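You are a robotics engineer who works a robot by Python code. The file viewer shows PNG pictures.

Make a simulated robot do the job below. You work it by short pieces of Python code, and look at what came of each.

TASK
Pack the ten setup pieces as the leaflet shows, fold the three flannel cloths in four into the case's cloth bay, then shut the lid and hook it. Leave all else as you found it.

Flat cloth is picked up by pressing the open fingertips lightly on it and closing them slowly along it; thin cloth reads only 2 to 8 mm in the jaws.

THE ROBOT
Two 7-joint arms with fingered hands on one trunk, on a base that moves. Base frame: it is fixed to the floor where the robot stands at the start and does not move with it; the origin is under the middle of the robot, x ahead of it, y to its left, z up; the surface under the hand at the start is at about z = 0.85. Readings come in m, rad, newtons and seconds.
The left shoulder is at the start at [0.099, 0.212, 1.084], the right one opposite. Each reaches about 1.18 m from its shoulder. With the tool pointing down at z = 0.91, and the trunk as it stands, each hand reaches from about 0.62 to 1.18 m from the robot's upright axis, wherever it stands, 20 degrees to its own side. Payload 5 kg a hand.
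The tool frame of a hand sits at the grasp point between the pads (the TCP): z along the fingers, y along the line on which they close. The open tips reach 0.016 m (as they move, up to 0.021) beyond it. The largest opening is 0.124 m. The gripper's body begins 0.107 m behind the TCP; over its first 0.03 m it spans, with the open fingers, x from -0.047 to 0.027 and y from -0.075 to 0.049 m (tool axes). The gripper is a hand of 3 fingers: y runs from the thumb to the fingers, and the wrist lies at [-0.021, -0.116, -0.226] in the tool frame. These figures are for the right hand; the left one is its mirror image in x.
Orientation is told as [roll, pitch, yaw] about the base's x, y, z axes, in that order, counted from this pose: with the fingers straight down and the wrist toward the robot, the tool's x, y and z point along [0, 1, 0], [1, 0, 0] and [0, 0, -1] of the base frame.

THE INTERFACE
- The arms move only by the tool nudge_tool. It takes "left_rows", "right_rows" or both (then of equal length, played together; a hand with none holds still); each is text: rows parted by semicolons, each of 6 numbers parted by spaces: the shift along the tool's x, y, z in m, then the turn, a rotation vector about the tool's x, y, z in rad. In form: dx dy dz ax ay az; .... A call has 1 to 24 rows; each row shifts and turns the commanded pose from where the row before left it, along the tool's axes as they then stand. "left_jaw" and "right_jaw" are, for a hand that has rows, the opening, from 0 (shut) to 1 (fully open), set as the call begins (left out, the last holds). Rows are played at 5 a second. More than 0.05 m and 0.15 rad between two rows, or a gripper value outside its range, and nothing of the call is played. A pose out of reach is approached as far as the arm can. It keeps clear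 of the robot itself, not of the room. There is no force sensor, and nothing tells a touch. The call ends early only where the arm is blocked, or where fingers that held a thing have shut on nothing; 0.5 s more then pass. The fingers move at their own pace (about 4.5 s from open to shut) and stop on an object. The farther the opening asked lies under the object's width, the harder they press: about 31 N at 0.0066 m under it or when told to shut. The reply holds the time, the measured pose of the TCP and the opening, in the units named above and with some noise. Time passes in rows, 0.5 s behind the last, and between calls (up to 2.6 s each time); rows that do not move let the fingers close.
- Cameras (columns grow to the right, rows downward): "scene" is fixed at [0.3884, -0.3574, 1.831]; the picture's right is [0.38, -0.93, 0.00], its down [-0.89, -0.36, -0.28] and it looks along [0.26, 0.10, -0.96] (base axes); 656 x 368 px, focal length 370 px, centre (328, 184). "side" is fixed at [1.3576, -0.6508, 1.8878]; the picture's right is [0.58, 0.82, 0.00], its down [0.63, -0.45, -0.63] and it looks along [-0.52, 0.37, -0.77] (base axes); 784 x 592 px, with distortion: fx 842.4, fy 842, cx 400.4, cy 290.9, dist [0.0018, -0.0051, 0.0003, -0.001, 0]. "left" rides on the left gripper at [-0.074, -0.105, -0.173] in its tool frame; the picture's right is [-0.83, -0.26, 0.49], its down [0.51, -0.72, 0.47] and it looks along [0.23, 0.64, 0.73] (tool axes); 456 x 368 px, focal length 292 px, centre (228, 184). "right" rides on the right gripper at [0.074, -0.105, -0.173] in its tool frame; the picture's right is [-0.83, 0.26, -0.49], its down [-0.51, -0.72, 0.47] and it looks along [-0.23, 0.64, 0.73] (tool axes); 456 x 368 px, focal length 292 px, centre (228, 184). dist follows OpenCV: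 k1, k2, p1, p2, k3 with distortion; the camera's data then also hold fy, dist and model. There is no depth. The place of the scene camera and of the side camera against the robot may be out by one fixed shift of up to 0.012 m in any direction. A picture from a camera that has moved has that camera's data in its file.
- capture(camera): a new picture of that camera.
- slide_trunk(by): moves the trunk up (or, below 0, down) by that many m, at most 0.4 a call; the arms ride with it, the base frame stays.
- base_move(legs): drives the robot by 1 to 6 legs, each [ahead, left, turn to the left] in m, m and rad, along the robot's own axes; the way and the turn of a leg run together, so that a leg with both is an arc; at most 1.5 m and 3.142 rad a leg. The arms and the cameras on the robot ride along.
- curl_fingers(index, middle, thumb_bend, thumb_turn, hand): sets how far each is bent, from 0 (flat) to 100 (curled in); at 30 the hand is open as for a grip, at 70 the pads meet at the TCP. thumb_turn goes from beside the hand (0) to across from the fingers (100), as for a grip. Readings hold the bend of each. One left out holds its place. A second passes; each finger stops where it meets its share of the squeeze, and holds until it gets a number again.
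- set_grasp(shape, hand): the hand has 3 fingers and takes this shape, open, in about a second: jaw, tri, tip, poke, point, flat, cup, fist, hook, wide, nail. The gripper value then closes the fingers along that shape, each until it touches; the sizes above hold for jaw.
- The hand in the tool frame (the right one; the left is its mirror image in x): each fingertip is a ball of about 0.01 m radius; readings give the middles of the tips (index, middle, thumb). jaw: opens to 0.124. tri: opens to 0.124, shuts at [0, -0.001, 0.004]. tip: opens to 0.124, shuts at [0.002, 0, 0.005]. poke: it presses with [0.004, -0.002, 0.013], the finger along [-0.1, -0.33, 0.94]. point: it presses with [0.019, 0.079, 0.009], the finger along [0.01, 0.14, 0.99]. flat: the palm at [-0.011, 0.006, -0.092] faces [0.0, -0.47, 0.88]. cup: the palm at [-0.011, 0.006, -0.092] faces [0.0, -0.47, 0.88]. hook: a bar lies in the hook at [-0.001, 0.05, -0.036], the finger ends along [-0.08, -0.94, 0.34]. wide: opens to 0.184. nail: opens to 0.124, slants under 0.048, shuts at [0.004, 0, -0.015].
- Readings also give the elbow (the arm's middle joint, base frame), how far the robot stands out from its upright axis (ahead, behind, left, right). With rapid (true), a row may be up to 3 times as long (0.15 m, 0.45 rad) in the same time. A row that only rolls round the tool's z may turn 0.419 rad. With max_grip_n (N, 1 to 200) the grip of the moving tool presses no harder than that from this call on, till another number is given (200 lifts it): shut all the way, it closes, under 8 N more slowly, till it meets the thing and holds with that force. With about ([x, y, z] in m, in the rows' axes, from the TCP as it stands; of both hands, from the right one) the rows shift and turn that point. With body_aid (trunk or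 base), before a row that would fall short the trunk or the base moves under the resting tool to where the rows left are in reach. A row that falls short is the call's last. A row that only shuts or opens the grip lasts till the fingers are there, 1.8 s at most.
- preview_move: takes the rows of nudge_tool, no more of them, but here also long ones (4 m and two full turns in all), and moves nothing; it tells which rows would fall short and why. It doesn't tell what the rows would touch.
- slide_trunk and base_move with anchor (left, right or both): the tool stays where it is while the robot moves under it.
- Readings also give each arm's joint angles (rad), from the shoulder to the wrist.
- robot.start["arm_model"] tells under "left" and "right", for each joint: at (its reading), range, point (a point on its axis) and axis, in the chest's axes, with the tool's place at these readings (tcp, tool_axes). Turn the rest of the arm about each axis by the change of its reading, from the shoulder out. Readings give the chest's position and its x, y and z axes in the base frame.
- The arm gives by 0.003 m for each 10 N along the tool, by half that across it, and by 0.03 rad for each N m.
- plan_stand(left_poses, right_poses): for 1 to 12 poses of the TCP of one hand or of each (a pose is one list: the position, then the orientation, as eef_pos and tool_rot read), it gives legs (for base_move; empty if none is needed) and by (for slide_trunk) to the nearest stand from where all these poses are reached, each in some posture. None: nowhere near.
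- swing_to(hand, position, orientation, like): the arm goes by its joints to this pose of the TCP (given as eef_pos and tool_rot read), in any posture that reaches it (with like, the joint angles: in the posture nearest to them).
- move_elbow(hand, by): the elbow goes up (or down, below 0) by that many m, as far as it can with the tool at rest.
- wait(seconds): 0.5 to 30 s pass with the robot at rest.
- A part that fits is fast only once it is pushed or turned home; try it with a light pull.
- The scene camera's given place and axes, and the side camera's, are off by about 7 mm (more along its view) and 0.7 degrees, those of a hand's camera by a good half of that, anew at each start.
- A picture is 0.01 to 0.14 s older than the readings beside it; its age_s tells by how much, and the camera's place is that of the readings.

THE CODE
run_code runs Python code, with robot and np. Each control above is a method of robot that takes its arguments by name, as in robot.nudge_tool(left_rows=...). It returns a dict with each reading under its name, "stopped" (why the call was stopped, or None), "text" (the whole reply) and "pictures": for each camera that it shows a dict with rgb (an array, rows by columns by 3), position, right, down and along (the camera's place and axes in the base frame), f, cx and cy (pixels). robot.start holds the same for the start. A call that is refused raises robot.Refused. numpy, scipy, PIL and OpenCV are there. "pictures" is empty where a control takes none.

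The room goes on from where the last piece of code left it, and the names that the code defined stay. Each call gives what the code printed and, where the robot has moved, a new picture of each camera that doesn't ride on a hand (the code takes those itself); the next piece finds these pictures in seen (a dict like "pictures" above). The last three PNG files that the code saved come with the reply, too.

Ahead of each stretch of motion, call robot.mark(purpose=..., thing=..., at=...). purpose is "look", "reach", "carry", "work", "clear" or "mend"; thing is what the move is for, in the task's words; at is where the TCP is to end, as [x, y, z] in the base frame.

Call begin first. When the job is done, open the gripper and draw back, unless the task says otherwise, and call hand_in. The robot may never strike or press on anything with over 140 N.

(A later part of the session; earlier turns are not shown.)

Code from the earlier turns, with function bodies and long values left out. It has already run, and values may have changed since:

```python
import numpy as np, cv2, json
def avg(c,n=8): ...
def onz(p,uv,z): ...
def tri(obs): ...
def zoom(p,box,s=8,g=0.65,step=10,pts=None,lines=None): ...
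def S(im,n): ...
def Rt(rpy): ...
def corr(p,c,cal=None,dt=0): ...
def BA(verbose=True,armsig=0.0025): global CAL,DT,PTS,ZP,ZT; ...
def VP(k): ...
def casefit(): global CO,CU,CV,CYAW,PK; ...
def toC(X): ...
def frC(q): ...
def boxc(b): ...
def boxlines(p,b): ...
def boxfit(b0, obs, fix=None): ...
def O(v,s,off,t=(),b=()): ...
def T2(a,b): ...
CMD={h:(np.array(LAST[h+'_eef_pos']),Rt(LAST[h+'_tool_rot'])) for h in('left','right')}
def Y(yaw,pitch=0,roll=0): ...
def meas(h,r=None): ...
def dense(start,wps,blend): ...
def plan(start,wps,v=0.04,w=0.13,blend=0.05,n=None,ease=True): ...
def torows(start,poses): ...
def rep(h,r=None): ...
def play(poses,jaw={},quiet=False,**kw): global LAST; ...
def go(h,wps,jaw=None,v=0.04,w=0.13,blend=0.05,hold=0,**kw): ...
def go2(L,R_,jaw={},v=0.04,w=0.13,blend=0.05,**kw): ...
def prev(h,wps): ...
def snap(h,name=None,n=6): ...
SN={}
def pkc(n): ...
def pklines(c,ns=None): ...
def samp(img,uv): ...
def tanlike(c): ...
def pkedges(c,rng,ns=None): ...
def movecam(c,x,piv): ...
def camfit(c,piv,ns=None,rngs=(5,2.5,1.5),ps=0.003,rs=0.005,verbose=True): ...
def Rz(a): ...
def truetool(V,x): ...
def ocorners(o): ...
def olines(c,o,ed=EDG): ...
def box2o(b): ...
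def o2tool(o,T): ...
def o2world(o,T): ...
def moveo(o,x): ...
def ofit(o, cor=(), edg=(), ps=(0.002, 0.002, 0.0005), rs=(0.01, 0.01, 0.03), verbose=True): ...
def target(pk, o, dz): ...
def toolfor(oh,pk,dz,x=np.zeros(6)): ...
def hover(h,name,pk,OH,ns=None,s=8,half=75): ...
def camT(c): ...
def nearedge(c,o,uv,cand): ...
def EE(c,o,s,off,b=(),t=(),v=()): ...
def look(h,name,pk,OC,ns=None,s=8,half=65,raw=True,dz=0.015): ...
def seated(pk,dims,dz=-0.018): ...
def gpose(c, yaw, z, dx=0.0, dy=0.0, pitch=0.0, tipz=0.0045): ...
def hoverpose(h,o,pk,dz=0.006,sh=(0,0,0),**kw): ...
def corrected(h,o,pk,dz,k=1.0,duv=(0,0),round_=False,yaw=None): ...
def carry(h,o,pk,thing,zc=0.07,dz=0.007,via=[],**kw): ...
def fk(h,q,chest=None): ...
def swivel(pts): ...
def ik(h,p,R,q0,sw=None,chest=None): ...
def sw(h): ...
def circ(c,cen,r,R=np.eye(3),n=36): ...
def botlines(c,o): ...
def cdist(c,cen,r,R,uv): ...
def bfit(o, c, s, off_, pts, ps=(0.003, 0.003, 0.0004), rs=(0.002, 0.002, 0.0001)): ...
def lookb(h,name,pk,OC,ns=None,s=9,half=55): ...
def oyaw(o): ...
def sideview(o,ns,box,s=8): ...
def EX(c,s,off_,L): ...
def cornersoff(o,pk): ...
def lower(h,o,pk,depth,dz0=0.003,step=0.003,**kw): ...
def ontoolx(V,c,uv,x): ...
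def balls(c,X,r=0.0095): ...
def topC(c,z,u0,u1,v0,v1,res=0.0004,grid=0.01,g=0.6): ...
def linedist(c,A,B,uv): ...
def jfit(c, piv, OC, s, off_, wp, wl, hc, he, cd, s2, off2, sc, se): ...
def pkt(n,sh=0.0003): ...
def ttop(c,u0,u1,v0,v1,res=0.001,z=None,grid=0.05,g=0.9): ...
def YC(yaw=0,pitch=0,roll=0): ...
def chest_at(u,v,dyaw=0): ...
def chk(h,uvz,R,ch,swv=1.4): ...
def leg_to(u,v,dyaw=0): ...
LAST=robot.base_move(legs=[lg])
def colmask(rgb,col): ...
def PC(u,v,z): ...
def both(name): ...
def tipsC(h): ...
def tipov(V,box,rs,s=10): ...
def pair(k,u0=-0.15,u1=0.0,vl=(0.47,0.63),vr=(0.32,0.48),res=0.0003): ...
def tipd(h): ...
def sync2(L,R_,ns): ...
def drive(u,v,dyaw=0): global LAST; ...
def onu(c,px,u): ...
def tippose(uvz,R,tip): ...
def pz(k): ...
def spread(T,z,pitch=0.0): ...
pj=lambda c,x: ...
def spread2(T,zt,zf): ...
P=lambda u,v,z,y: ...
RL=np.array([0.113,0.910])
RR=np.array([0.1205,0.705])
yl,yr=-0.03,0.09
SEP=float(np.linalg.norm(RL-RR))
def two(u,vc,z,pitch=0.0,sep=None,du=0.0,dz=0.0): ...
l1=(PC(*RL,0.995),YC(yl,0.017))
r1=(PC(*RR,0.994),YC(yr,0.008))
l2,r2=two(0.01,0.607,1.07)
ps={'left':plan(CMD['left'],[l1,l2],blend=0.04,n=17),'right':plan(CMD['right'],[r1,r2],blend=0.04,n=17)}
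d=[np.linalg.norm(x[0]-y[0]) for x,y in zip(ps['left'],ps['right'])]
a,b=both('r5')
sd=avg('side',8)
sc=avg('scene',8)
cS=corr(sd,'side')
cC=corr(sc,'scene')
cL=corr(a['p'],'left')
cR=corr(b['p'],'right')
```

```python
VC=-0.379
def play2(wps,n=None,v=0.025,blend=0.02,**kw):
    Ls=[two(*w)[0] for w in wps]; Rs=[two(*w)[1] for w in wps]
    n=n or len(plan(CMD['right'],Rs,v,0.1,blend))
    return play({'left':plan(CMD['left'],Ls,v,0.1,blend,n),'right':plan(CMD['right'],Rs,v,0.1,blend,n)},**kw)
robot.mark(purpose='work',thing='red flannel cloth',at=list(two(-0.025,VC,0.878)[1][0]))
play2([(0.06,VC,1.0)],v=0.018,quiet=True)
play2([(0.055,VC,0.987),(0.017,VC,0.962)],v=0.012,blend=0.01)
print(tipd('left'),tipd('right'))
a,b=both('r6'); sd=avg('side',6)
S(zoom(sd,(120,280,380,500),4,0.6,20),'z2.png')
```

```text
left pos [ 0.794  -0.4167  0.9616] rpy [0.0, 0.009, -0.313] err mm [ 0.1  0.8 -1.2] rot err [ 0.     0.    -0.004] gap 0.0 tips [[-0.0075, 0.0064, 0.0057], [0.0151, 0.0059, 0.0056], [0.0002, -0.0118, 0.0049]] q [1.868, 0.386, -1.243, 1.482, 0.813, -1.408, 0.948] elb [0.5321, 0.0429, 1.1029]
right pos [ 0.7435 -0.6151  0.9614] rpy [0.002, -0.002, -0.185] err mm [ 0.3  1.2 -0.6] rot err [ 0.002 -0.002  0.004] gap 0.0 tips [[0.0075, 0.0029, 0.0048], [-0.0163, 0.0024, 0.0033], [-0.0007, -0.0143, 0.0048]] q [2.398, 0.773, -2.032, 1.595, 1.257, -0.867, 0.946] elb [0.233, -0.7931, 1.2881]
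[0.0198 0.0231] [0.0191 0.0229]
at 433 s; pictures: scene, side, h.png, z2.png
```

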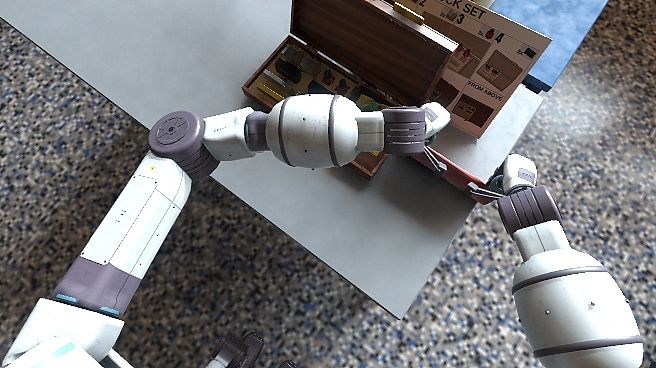

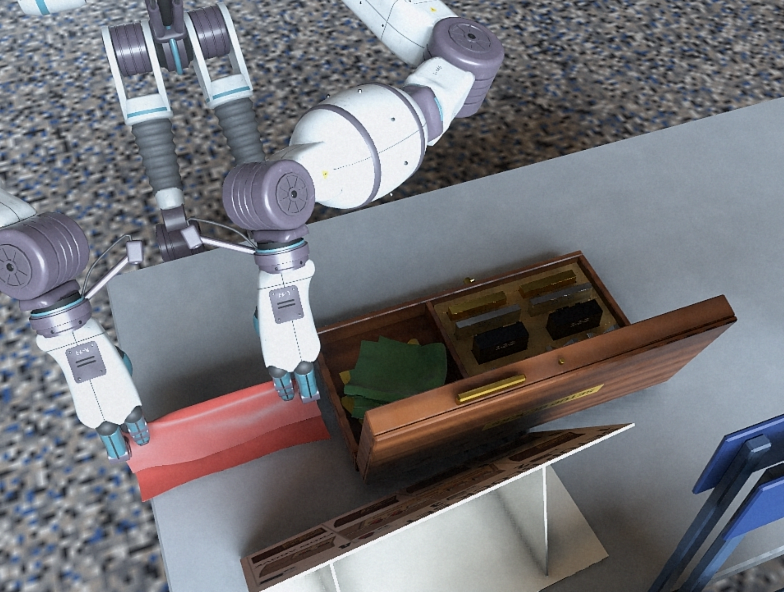

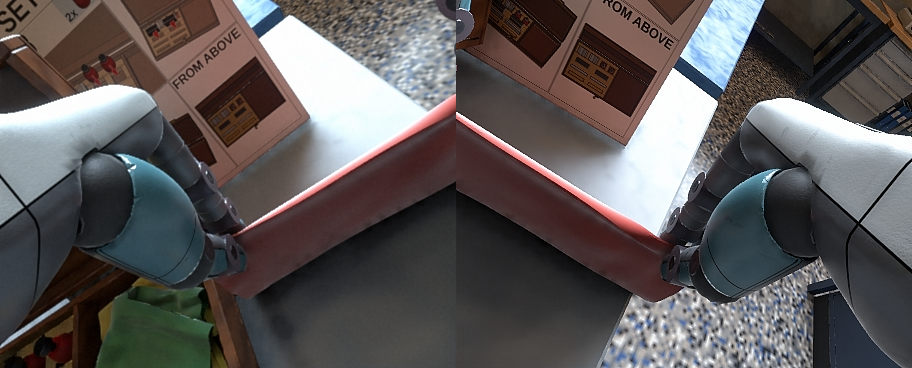

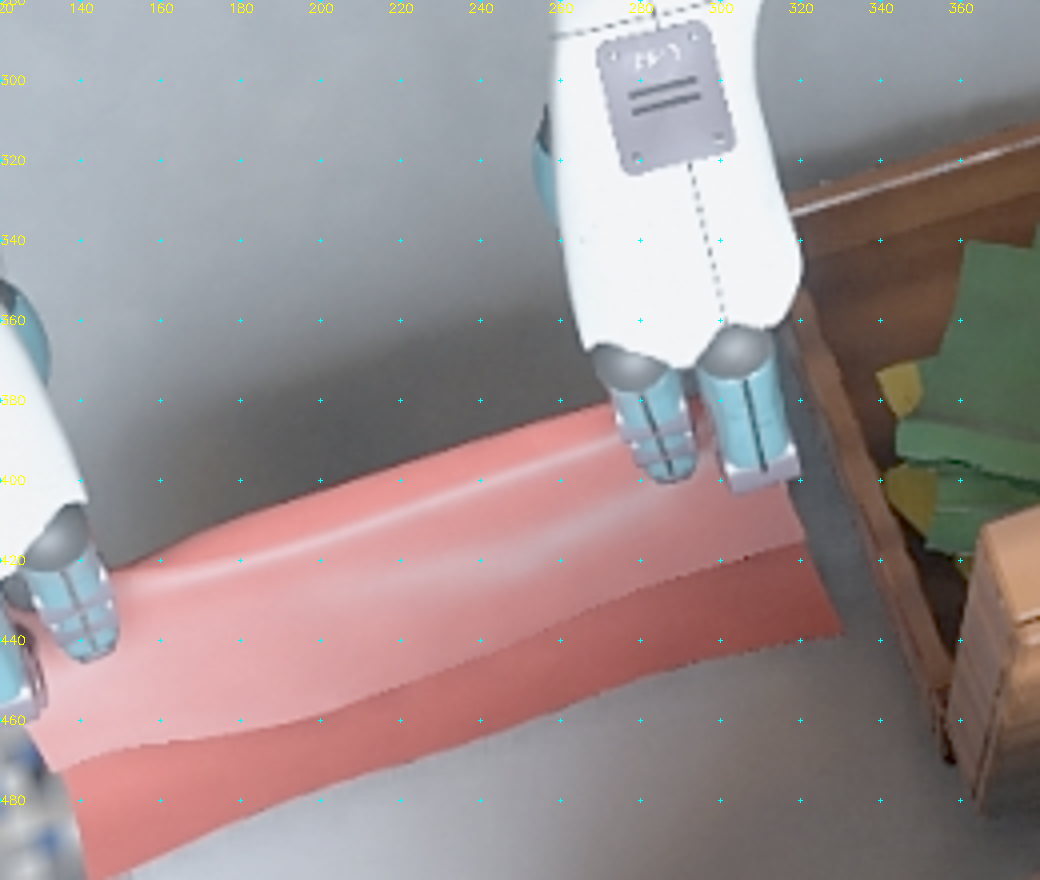

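```python
cS=corr(sd,'side')
for k,px in {'longL':(331,438.5),'longM':(240,464),'longR':(142,500.5)}.items(): print(k,toC(onz(cS,px,0.849)).round(4))
for k,px in {'shortL':(321,415),'shortM':(230,449),'shortR':(132,473)}.items(): print(k,[toC(onz(cS,px,z)).round(4) for z in (0.86,0.87,0.88)])
```

```text
longL [ 0.0465 -0.2415  0.849 ]
longM [ 0.0399 -0.3684  0.849 ]
longR [ 0.046  -0.5013  0.849 ]
shortL [array([ 0.0124, -0.2445,  0.86  ]), array([ 0.0183, -0.2456,  0.87  ]), array([ 0.0242, -0.2467,  0.88  ])]
shortM [array([ 0.0193, -0.3755,  0.86  ]), array([ 0.0252, -0.3754,  0.87  ]), array([ 0.031 , -0.3752,  0.88  ])]
shortR [array([ 0.0081, -0.5053,  0.86  ]), array([ 0.014 , -0.5039,  0.87  ]), array([ 0.02  , -0.5025,  0.88  ])]
at 433 s; pictures: none, as the robot has not moved
```

```python
play2([(0.030,VC,0.953),(0.044,VC,0.947)],v=0.009,blend=0.01,quiet=True)
sd=avg('side',6); cS=corr(sd,'side')
S(zoom(sd,(120,300,380,520),4,0.6,20),'z2.png')
a,b=both('r7')
```

```text
at 435 s; pictures: scene, side, z2.png, h.png
```

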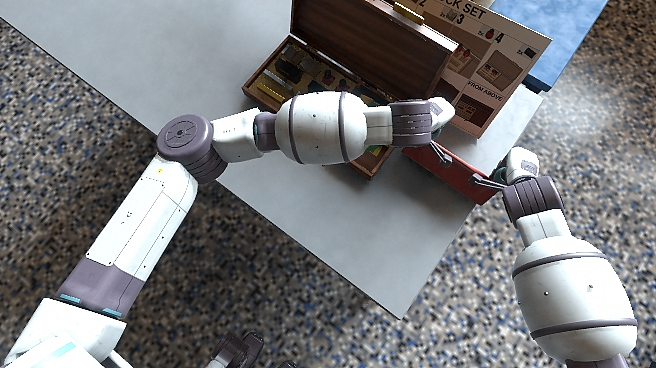

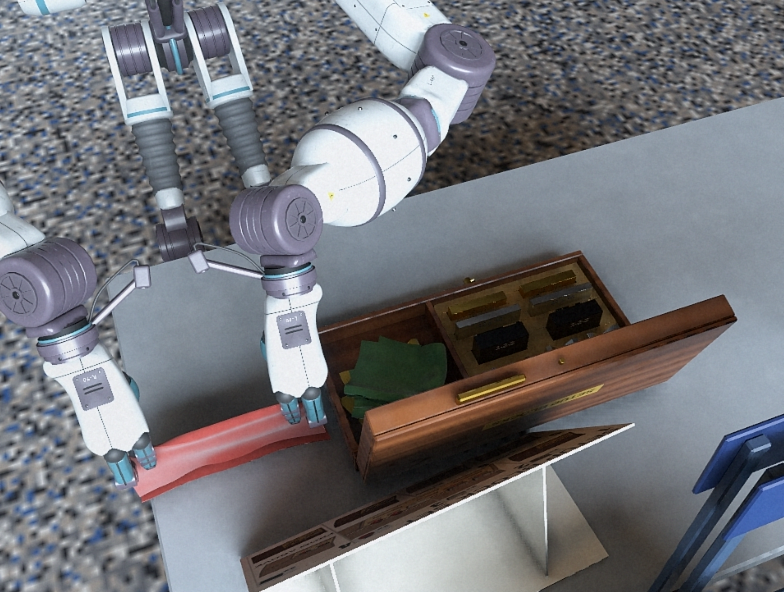

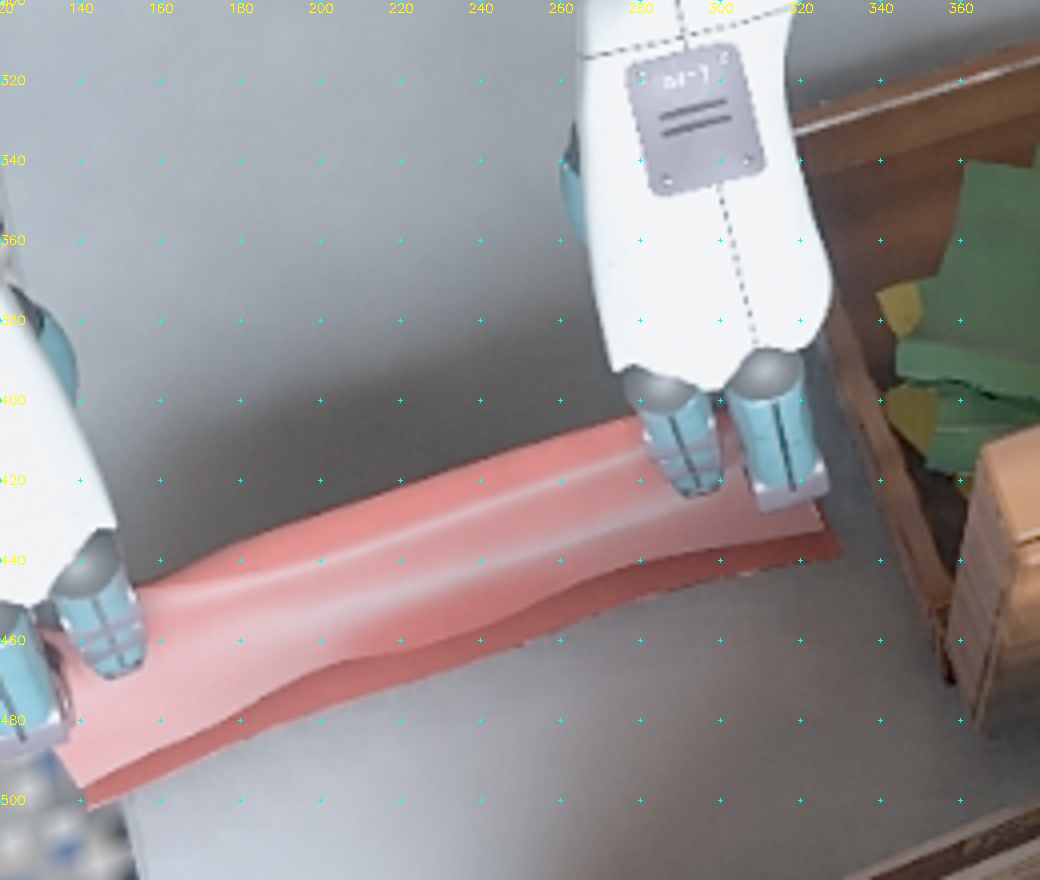

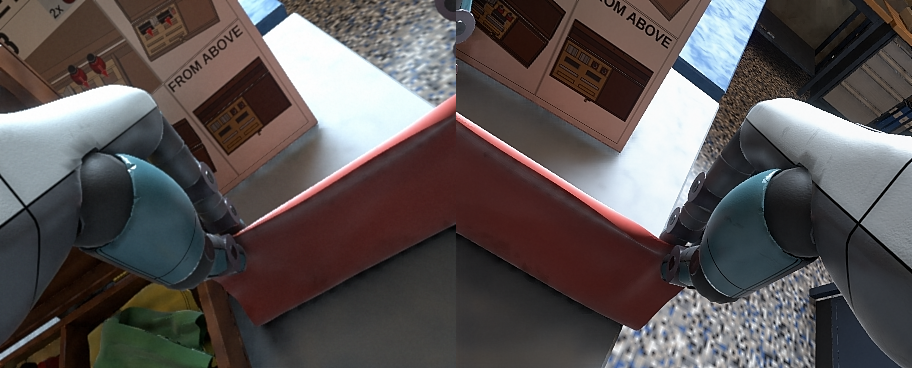

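```python
play2([(0.051,VC,0.940),(0.036,VC,0.925,-0.02),(0.011,VC,0.904,-0.06),(-0.022,VC,0.882,-0.10)],v=0.013,blend=0.008)
print(tipd('left'),tipd('right'))
sd=avg('side',6); cS=corr(sd,'side')
S(zoom(sd,(120,300,380,520),4,0.6,20),'z2.png')
a,b=both('r8')
```

```text
left pos [ 0.7553 -0.4074  0.8828] rpy [-0.004, -0.087, -0.311] err mm [-0.8  0.5  0. ] rot err [-0.003  0.005 -0.002] gap 0.0 tips [[-0.0075, 0.0064, 0.0057], [0.0151, 0.0059, 0.0056], [0.0002, -0.0118, 0.0049]] q [1.749, 0.456, -1.304, 1.653, 0.621, -1.339, 1.1] elb [0.5141, 0.079, 1.052]
right pos [ 0.7057 -0.6056  0.8826] rpy [0.004, -0.101, -0.19] err mm [0.3 1.1 0.6] rot err [ 0.004 -0.002 -0.   ] gap 0.0 tips [[0.0075, 0.0029, 0.0048], [-0.0163, 0.0024, 0.0033], [-0.0007, -0.0143, 0.0048]] q [2.302, 0.85, -2.063, 1.761, 0.888, -0.805, 1.243] elb [0.2098, -0.8151, 1.2469]
[0.0198 0.0231] [0.0191 0.0229]
at 437 s; pictures: scene, side, z2.png, h.png
```

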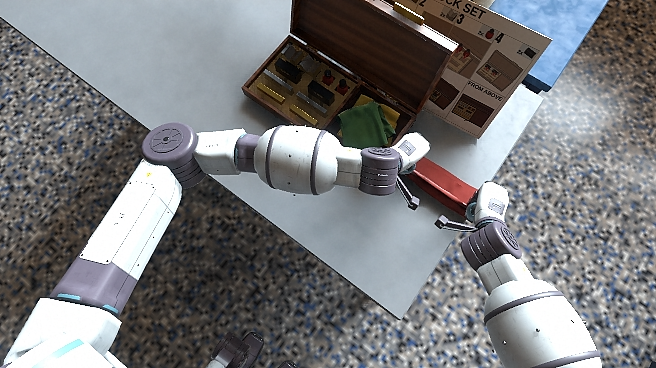

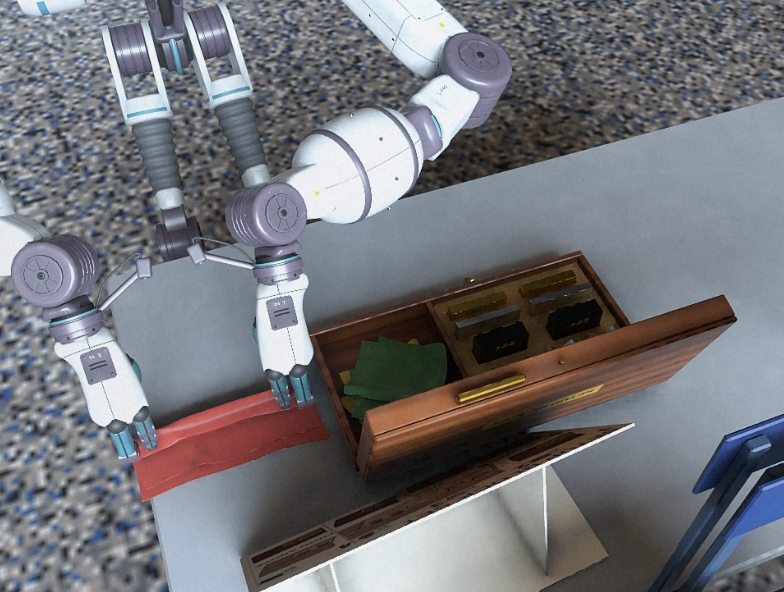

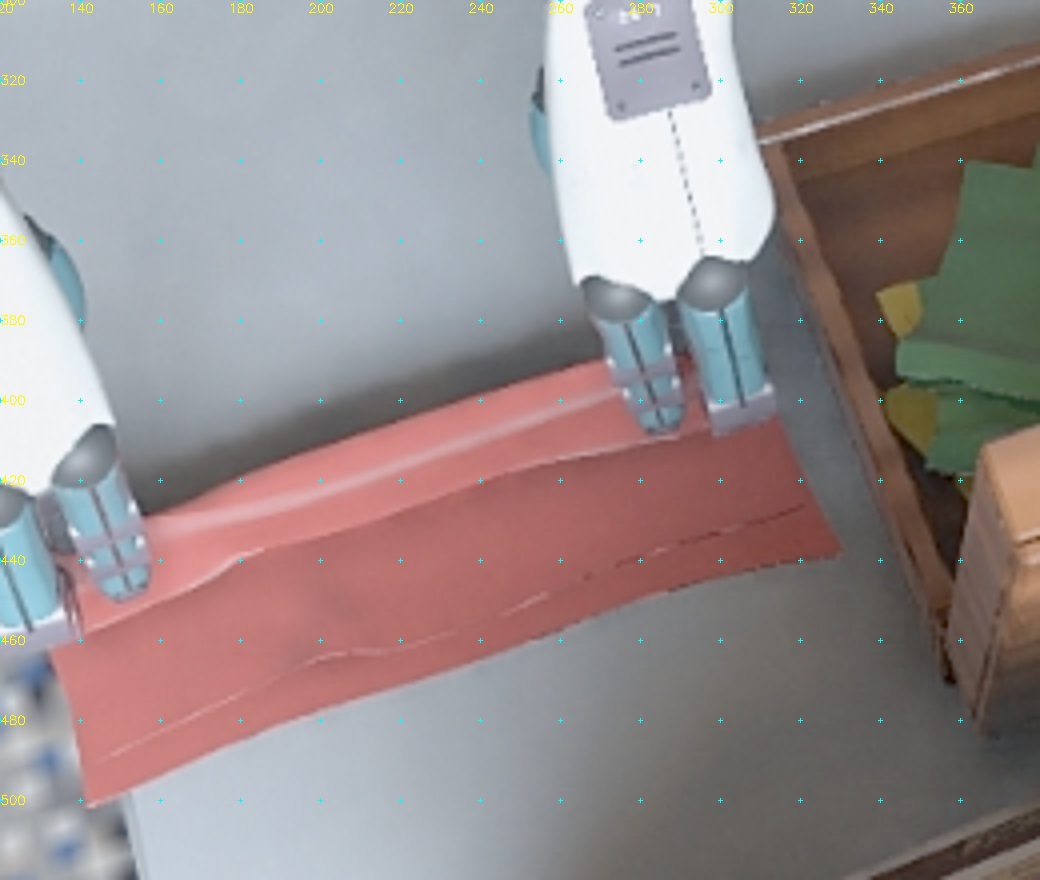

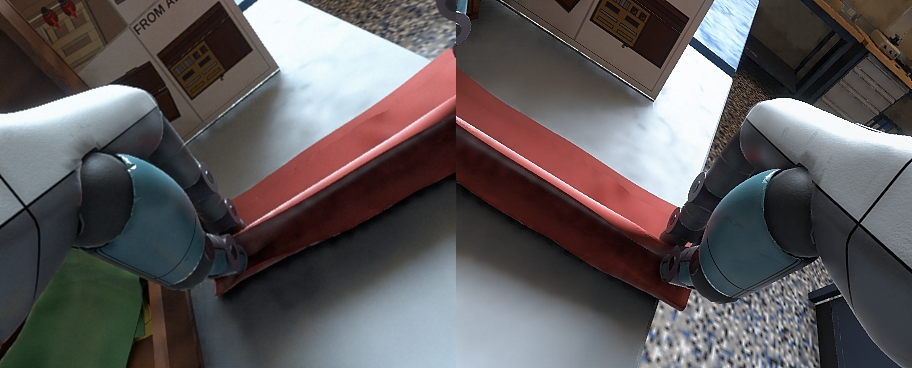

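```python
play2([(-0.033,VC,0.881,-0.10)],n=2,quiet=True)
robot.mark(purpose='clear',thing='red flannel cloth',at=list(two(-0.065,VC,0.93)[1][0]))
L=[two(-0.069,VC,0.886,-0.06)[0],two(-0.072,VC,0.93,-0.02)[0]]; Rr=[two(-0.069,VC,0.886,-0.06)[1],two(-0.072,VC,0.93,-0.02)[1]]
play(sync2(L,Rr,[8,3]),{'left':0.06,'right':0.078})
sd=avg('side',6); cS=corr(sd,'side')
a,b=both('r9')
S(np.hstack([np.array(ttop(c_,-0.13,0.08,-0.53,-0.21,0.0005,grid=0.02,g=0.6)) for c_ in (corr(a['p'],'left'),corr(b['p'],'right'),cS)]),'t.png')
```

```text
left pos [ 0.7076 -0.3948  0.9308] rpy [-0.004, -0.012, -0.309] err mm [-0.   0.8 -0. ] rot err [-0.004  0.     0.   ] gap 0.0588 tips [[-0.0084, 0.0388, 0.005], [0.0147, 0.0387, 0.0055], [-0.0002, -0.0398, 0.0031]] q [1.787, 0.478, -1.255, 1.768, 0.733, -1.491, 1.11] elb [0.5179, 0.0889, 1.07]
right pos [ 0.6574 -0.593   0.9304] rpy [0.0, -0.015, -0.192] err mm [0.4 1.4 0.4] rot err [ 0.001  0.005 -0.003] gap 0.0777 tips [[0.009, 0.0483, 0.0041], [-0.0165, 0.049, 0.0049], [-0.0006, -0.0496, 0.0045]] q [2.41, 0.901, -2.066, 1.873, 1.054, -0.915, 1.162] elb [0.1811, -0.8262, 1.277]
at 440 s; pictures: scene, side, h.png, t.png
```

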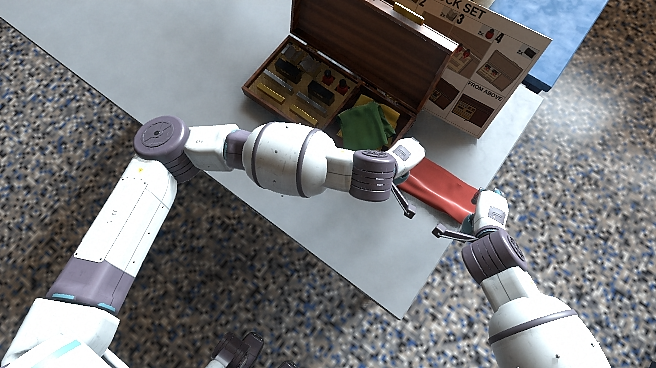

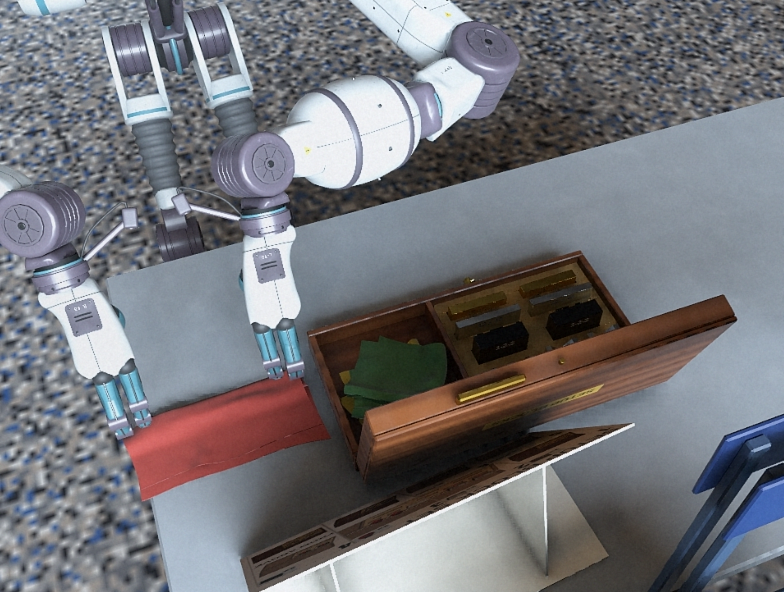

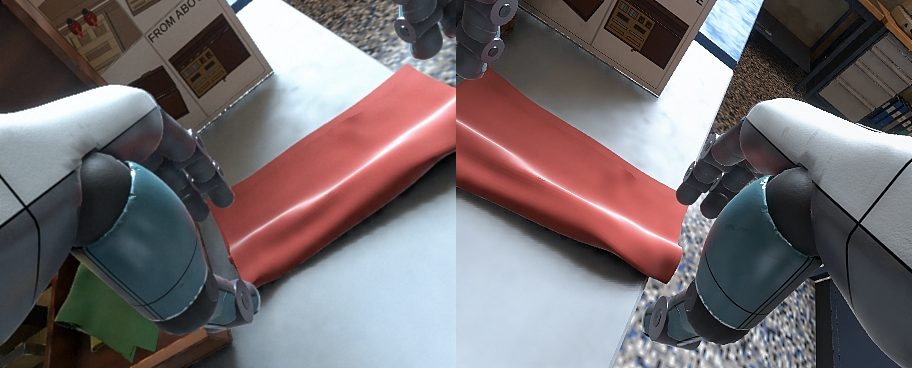

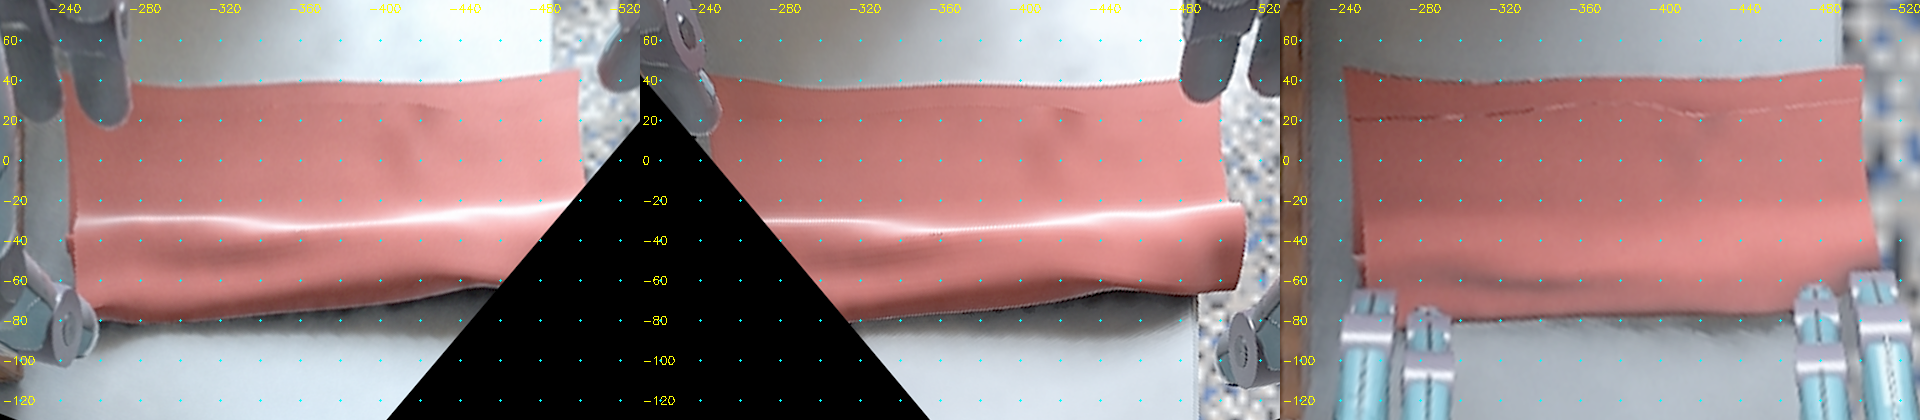

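```python
RP=np.array([-0.023,-0.376])
robot.mark(purpose='reach',thing='red flannel cloth',at=list(PC(*RP,0.86)))
L=[(PC(-0.11,-0.22,0.99),YC(-0.06)),(PC(-0.22,0.12,1.01),YC(-0.05))]
Rr=[(PC(-0.05,-0.44,0.95),YC(0.6)),(PC(RP[0],RP[1],0.93),YC(1.45)),(PC(*RP,0.885),YC(1.571,-0.002))]
go2(L,Rr,v=0.035,w=0.13,blend=0.03)
b=snap('right','r10R',8); sd=avg('side',6); cS=corr(sd,'side')
print(tipsC('right'))
S(np.hstack([np.array(ttop(c_,-0.13,0.08,-0.53,-0.21,0.0005,grid=0.02,g=0.6)) for c_ in (corr(b['p'],'right'),cS)]),'t.png')
S(b['p']['rgb'],'h.png')
```

```text
left pos [0.6625 0.0252 1.0092] rpy [-0.005, -0.002, -0.302] err mm [ 0.5  0.1 -0.8] rot err [-0.005 -0.    -0.003] gap 0.0588 tips [[-0.0084, 0.0388, 0.005], [0.0147, 0.0387, 0.0055], [-0.0002, -0.0398, 0.0031]] q [1.709, 1.377, -1.052, 2.145, 1.168, -1.222, 0.731] elb [0.289, 0.4261, 1.1668]
right pos [ 0.7311 -0.5023  0.8854] rpy [0.002, -0.005, 1.323] err mm [0.6 1.8 0.4] rot err [0.003 0.001 0.001] gap 0.0777 tips [[0.009, 0.0483, 0.0041], [-0.0165, 0.049, 0.0049], [-0.0006, -0.0496, 0.0045]] q [2.058, 0.616, -1.695, 1.222, 2.182, -1.087, -1.147] elb [0.3029, -0.7438, 1.1751]
[[-0.03197628 -0.32576679  0.88155956]
 [-0.00647905 -0.32502328  0.88071207]
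 [-0.02222639 -0.42364857  0.88065087]]
at 444 s; pictures: scene, side, t.png, h.png
```

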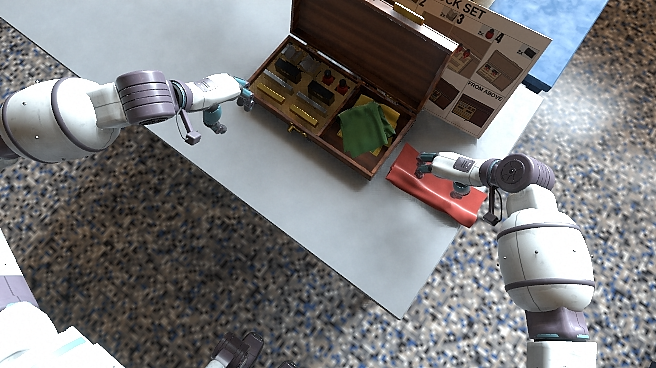

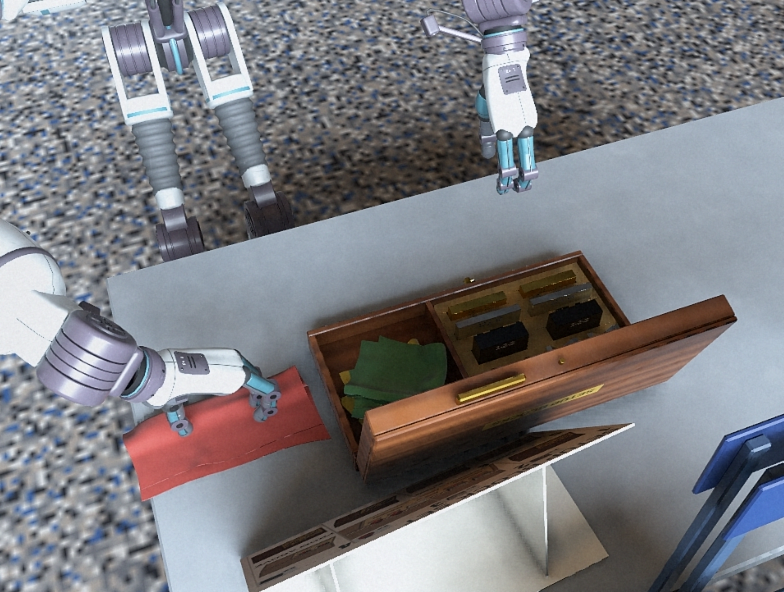

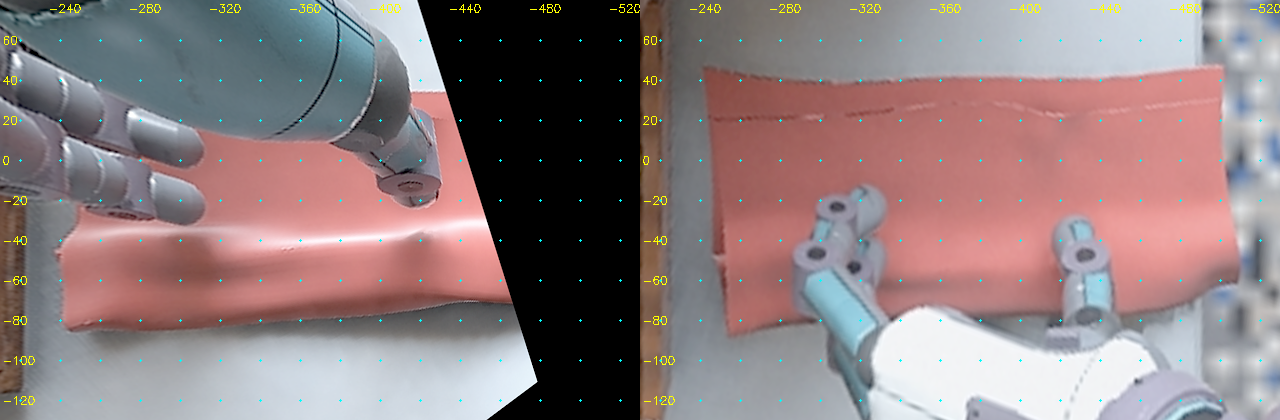

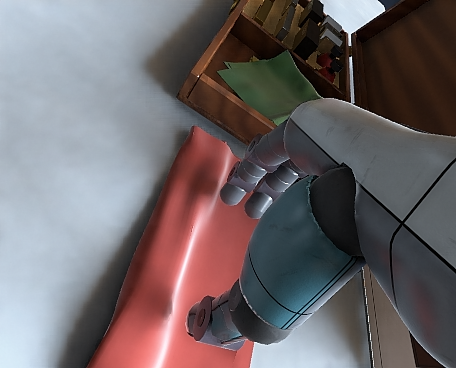

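```python
go('right',[(PC(*RP,0.8594),YC(1.571,-0.002))],v=0.009)
print(tipsC('right'))
b=snap('right','r11R',4); S(b['p']['rgb'],'h.png')
```

```text
right pos [ 0.7316 -0.5026  0.863 ] rpy [0.0, -0.004, 1.319] err mm [1.1 1.5 3.6] rot err [ 0.002 -0.    -0.003] gap 0.0777 tips [[0.009, 0.0483, 0.0041], [-0.0158, 0.049, 0.0041], [-0.0006, -0.0496, 0.0045]] q [2.023, 0.611, -1.684, 1.21, 2.166, -1.073, -1.161] elb [0.304, -0.7419, 1.1621]
[[-0.03121625 -0.325902    0.85909323]
 [-0.0064146  -0.32526302  0.85909603]
 [-0.02185714 -0.42382294  0.85830164]]
at 445 s; pictures: scene, side, h.png
```

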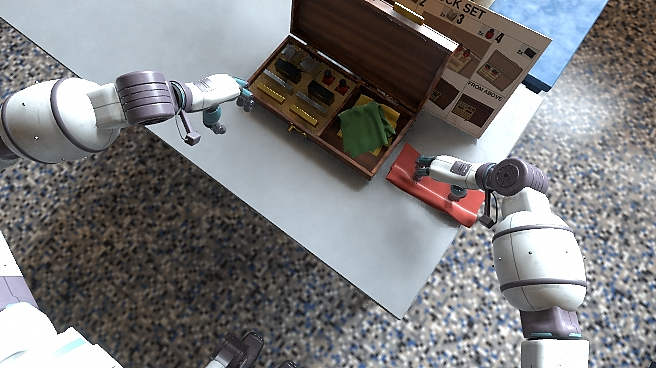

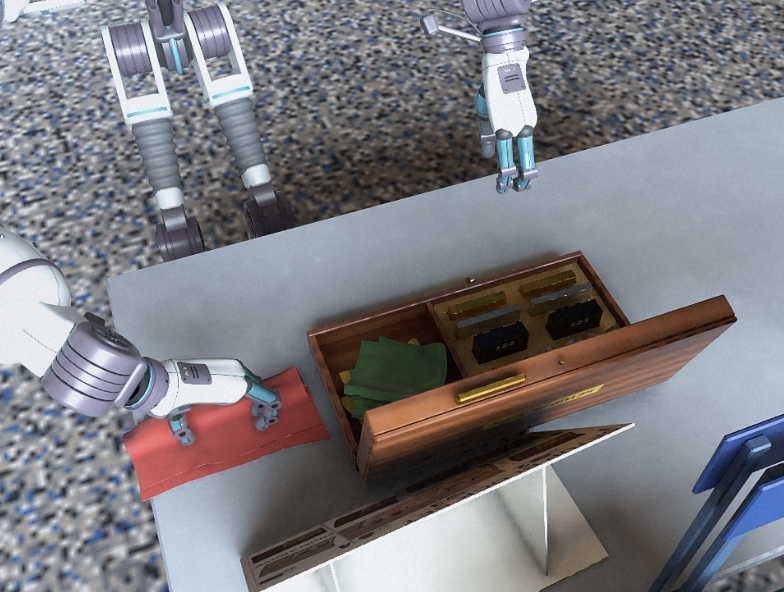

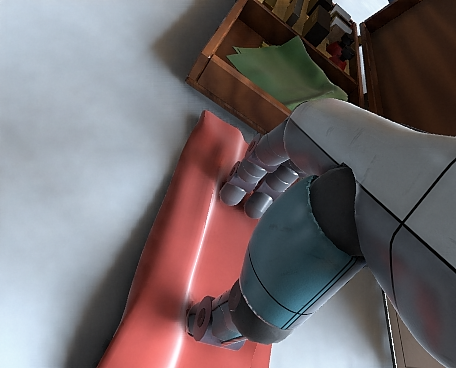

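```python
robot.mark(purpose='work',thing='red flannel cloth',at=list(PC(*RP,0.86)))
play({'right':plan(CMD['right'],[(PC(*RP,0.8594),YC(1.571,0.006))],n=15,ease=False)},{'right':0},max_grip_n=9)
print(tipd('right'),tipsC('right'))
b=snap('right','r12R',8); sd=avg('side',6); cS=corr(sd,'side')
S(np.hstack([np.array(ttop(c_,-0.13,0.08,-0.53,-0.21,0.0005,grid=0.02,g=0.6)) for c_ in (corr(b['p'],'right'),cS)]),'t.png')
S(zoom(b['p'],(60,100,330,368),3,0.6,0),'h.png')
```

```text
right pos [ 0.7315 -0.5021  0.8644] rpy [0.0, 0.002, 1.32] err mm [1. 2. 5.] rot err [ 0.004 -0.001 -0.002] gap 0.0 tips [[0.0095, 0.005, 0.0059], [-0.0165, 0.0028, 0.0046], [-0.0005, -0.0141, 0.0053]] q [2.028, 0.609, -1.686, 1.211, 2.161, -1.075, -1.154] elb [0.3048, -0.742, 1.1629]
[0.0216 0.0233] [[-0.03204814 -0.36877809  0.85849001]
 [-0.00605138 -0.37101345  0.85979441]
 [-0.02207605 -0.38789143  0.85912821]]
at 451 s; pictures: scene, side, t.png, h.png
```

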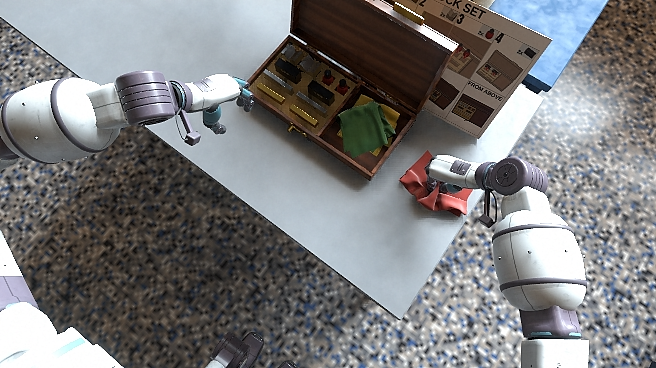

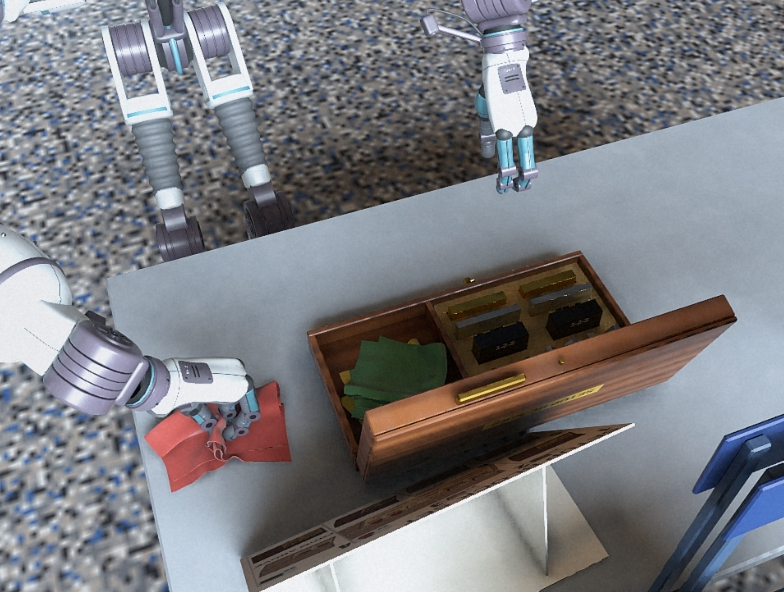

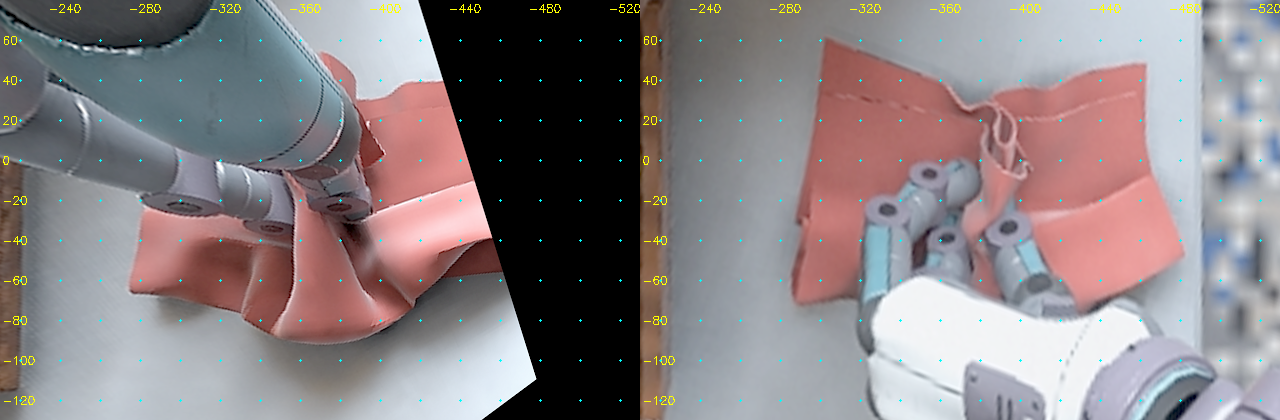

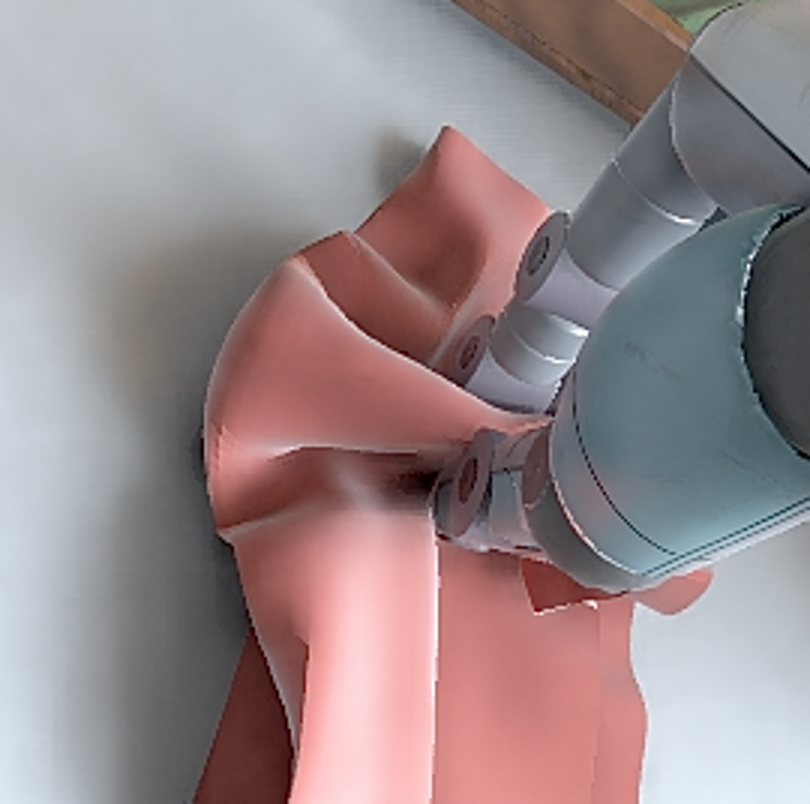

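```python
robot.mark(purpose='carry',thing='red flannel cloth',at=list(PC(-0.015,-0.10,0.922)))
go('right',[(PC(-0.023,-0.376,0.90),YC(1.571,0.01)),(PC(-0.023,-0.368,0.942),YC(1.571,0.04)),(PC(-0.021,-0.275,0.940),YC(1.571,0.08))],v=0.012,blend=0.02)
print(tipd('right'))
b=snap('right','r13R',8); sd=avg('side',6); sc=avg('scene',6)
S(zoom(b['p'],(0,100,330,368),3,0.6,0),'h.png')
S(np.hstack([zoom(sd,(190,330,390,490),5,0.6,0),zoom(sc,(360,115,460,215),8,0.6,0)]),'t.png')
```

```text
right pos [ 0.7583 -0.4055  0.9403] rpy [0.002, 0.084, 1.319] err mm [0.9 1.3 0.3] rot err [-0.003  0.003 -0.003] gap 0.0 tips [[0.0095, 0.005, 0.0059], [-0.0165, 0.0028, 0.0046], [-0.0005, -0.0141, 0.0053]] q [2.145, 0.456, -1.712, 1.206, 2.105, -1.108, -0.944] elb [0.3528, -0.686, 1.2151]
[0.0216 0.0233]
at 468 s; pictures: scene, side, h.png, t.png
```

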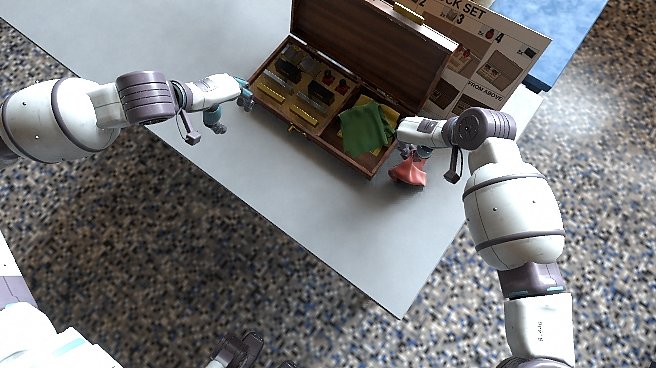

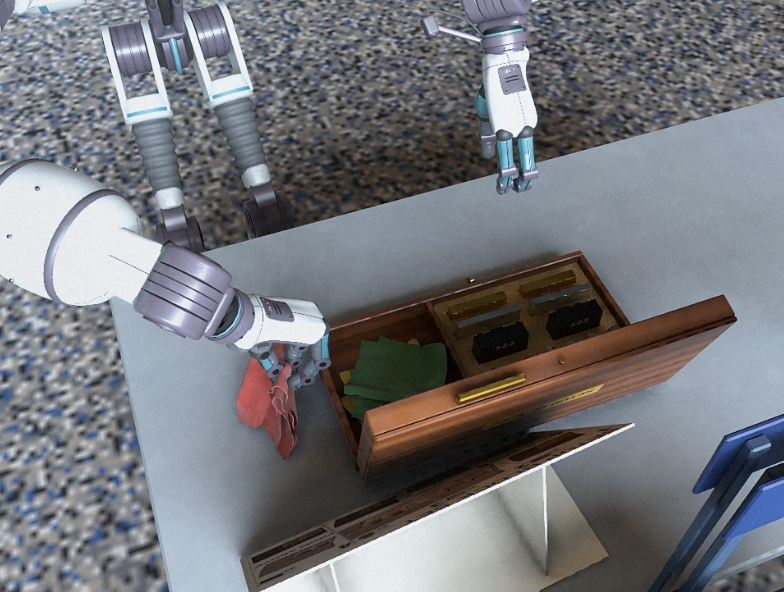

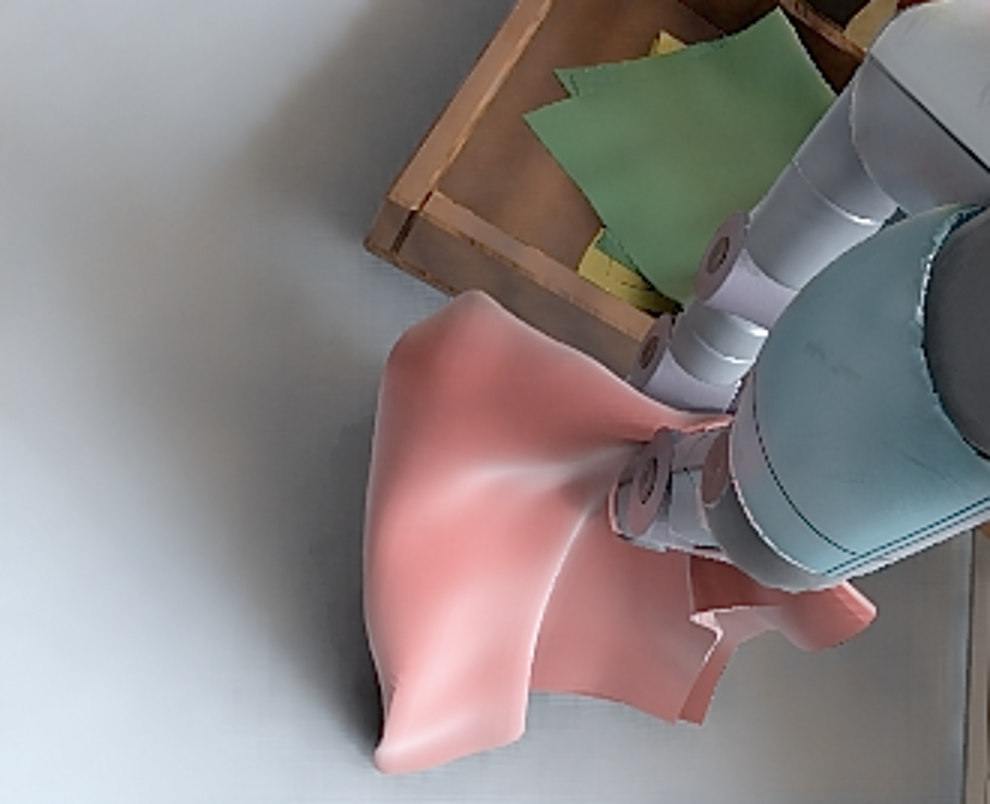

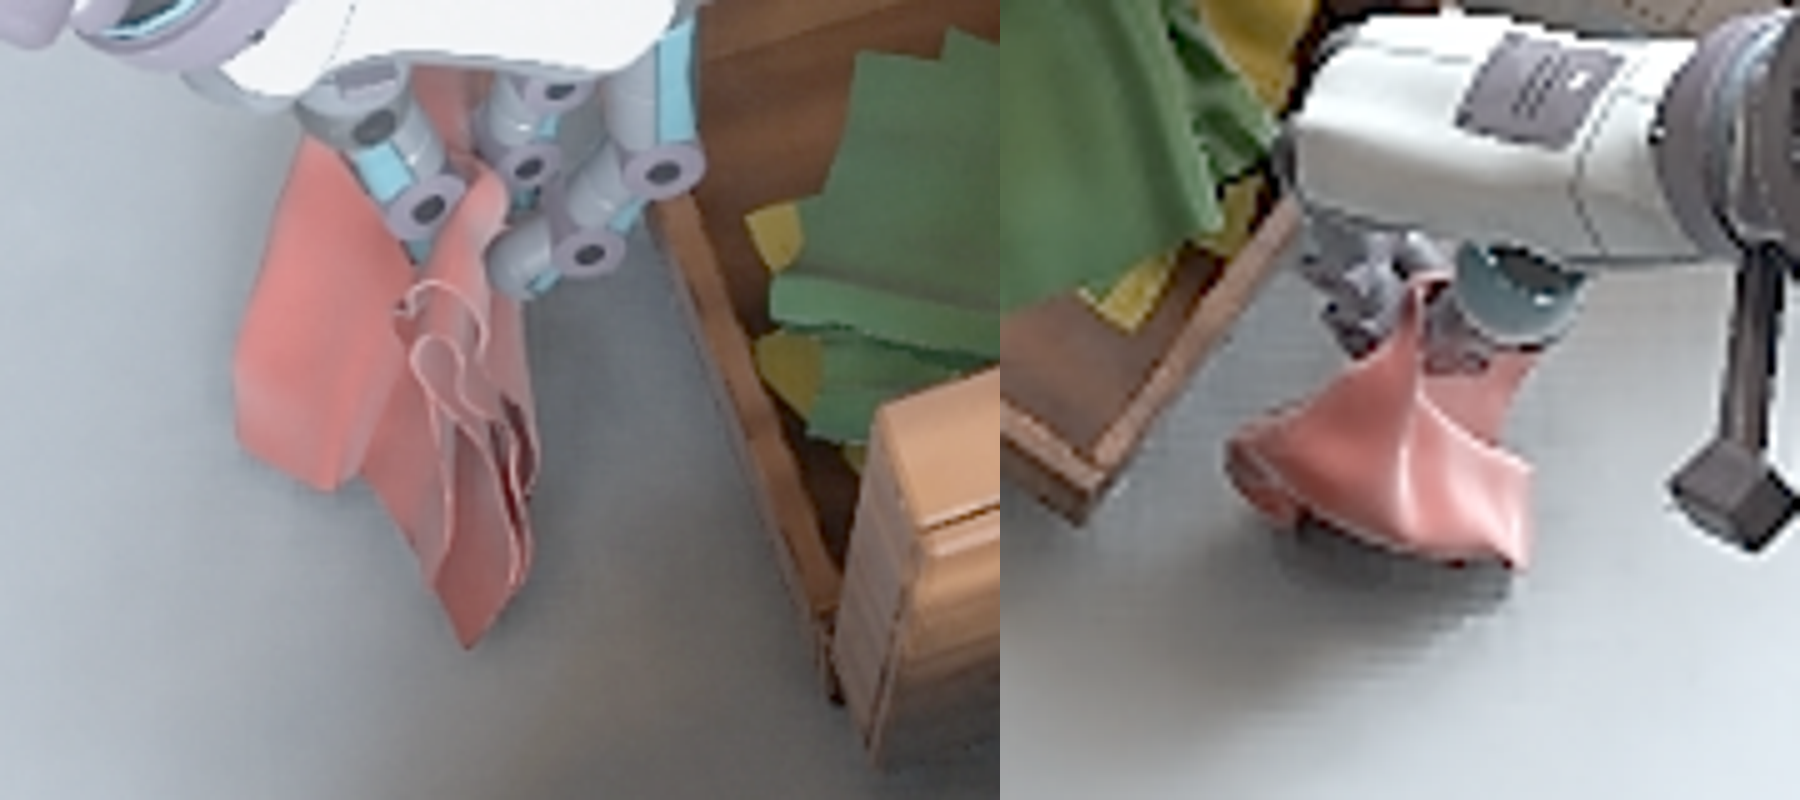

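```python
go('right',[(PC(-0.018,-0.21,0.938),YC(1.571,0.1)),(PC(-0.016,-0.155,0.932),YC(1.571,0.1))],v=0.012,blend=0.02)
print(tipd('right'))
b=snap('right','r14R',6); a=snap('left',n=6); sd=avg('side',6)
S(zoom(b['p'],(0,100,330,368),3,0.6,0),'h.png')
S(np.hstack([zoom(sd,(270,300,470,460),5,0.6,0),zoom(a['p'],(316,0,456,100),8,0.6,0)]),'t.png')
```

```text
right pos [ 0.7923 -0.2912  0.9326] rpy [-0.003, 0.098, 1.319] err mm [0.5 0.5 0.6] rot err [ 0.001 -0.003 -0.002] gap 0.0 tips [[0.0095, 0.005, 0.0059], [-0.0157, 0.0037, 0.0045], [-0.0005, -0.0141, 0.0053]] q [2.154, 0.244, -1.745, 1.075, 2.105, -1.066, -0.869] elb [0.403, -0.5981, 1.2149]
[0.0216 0.0234]
at 476 s; pictures: scene, side, h.png
```

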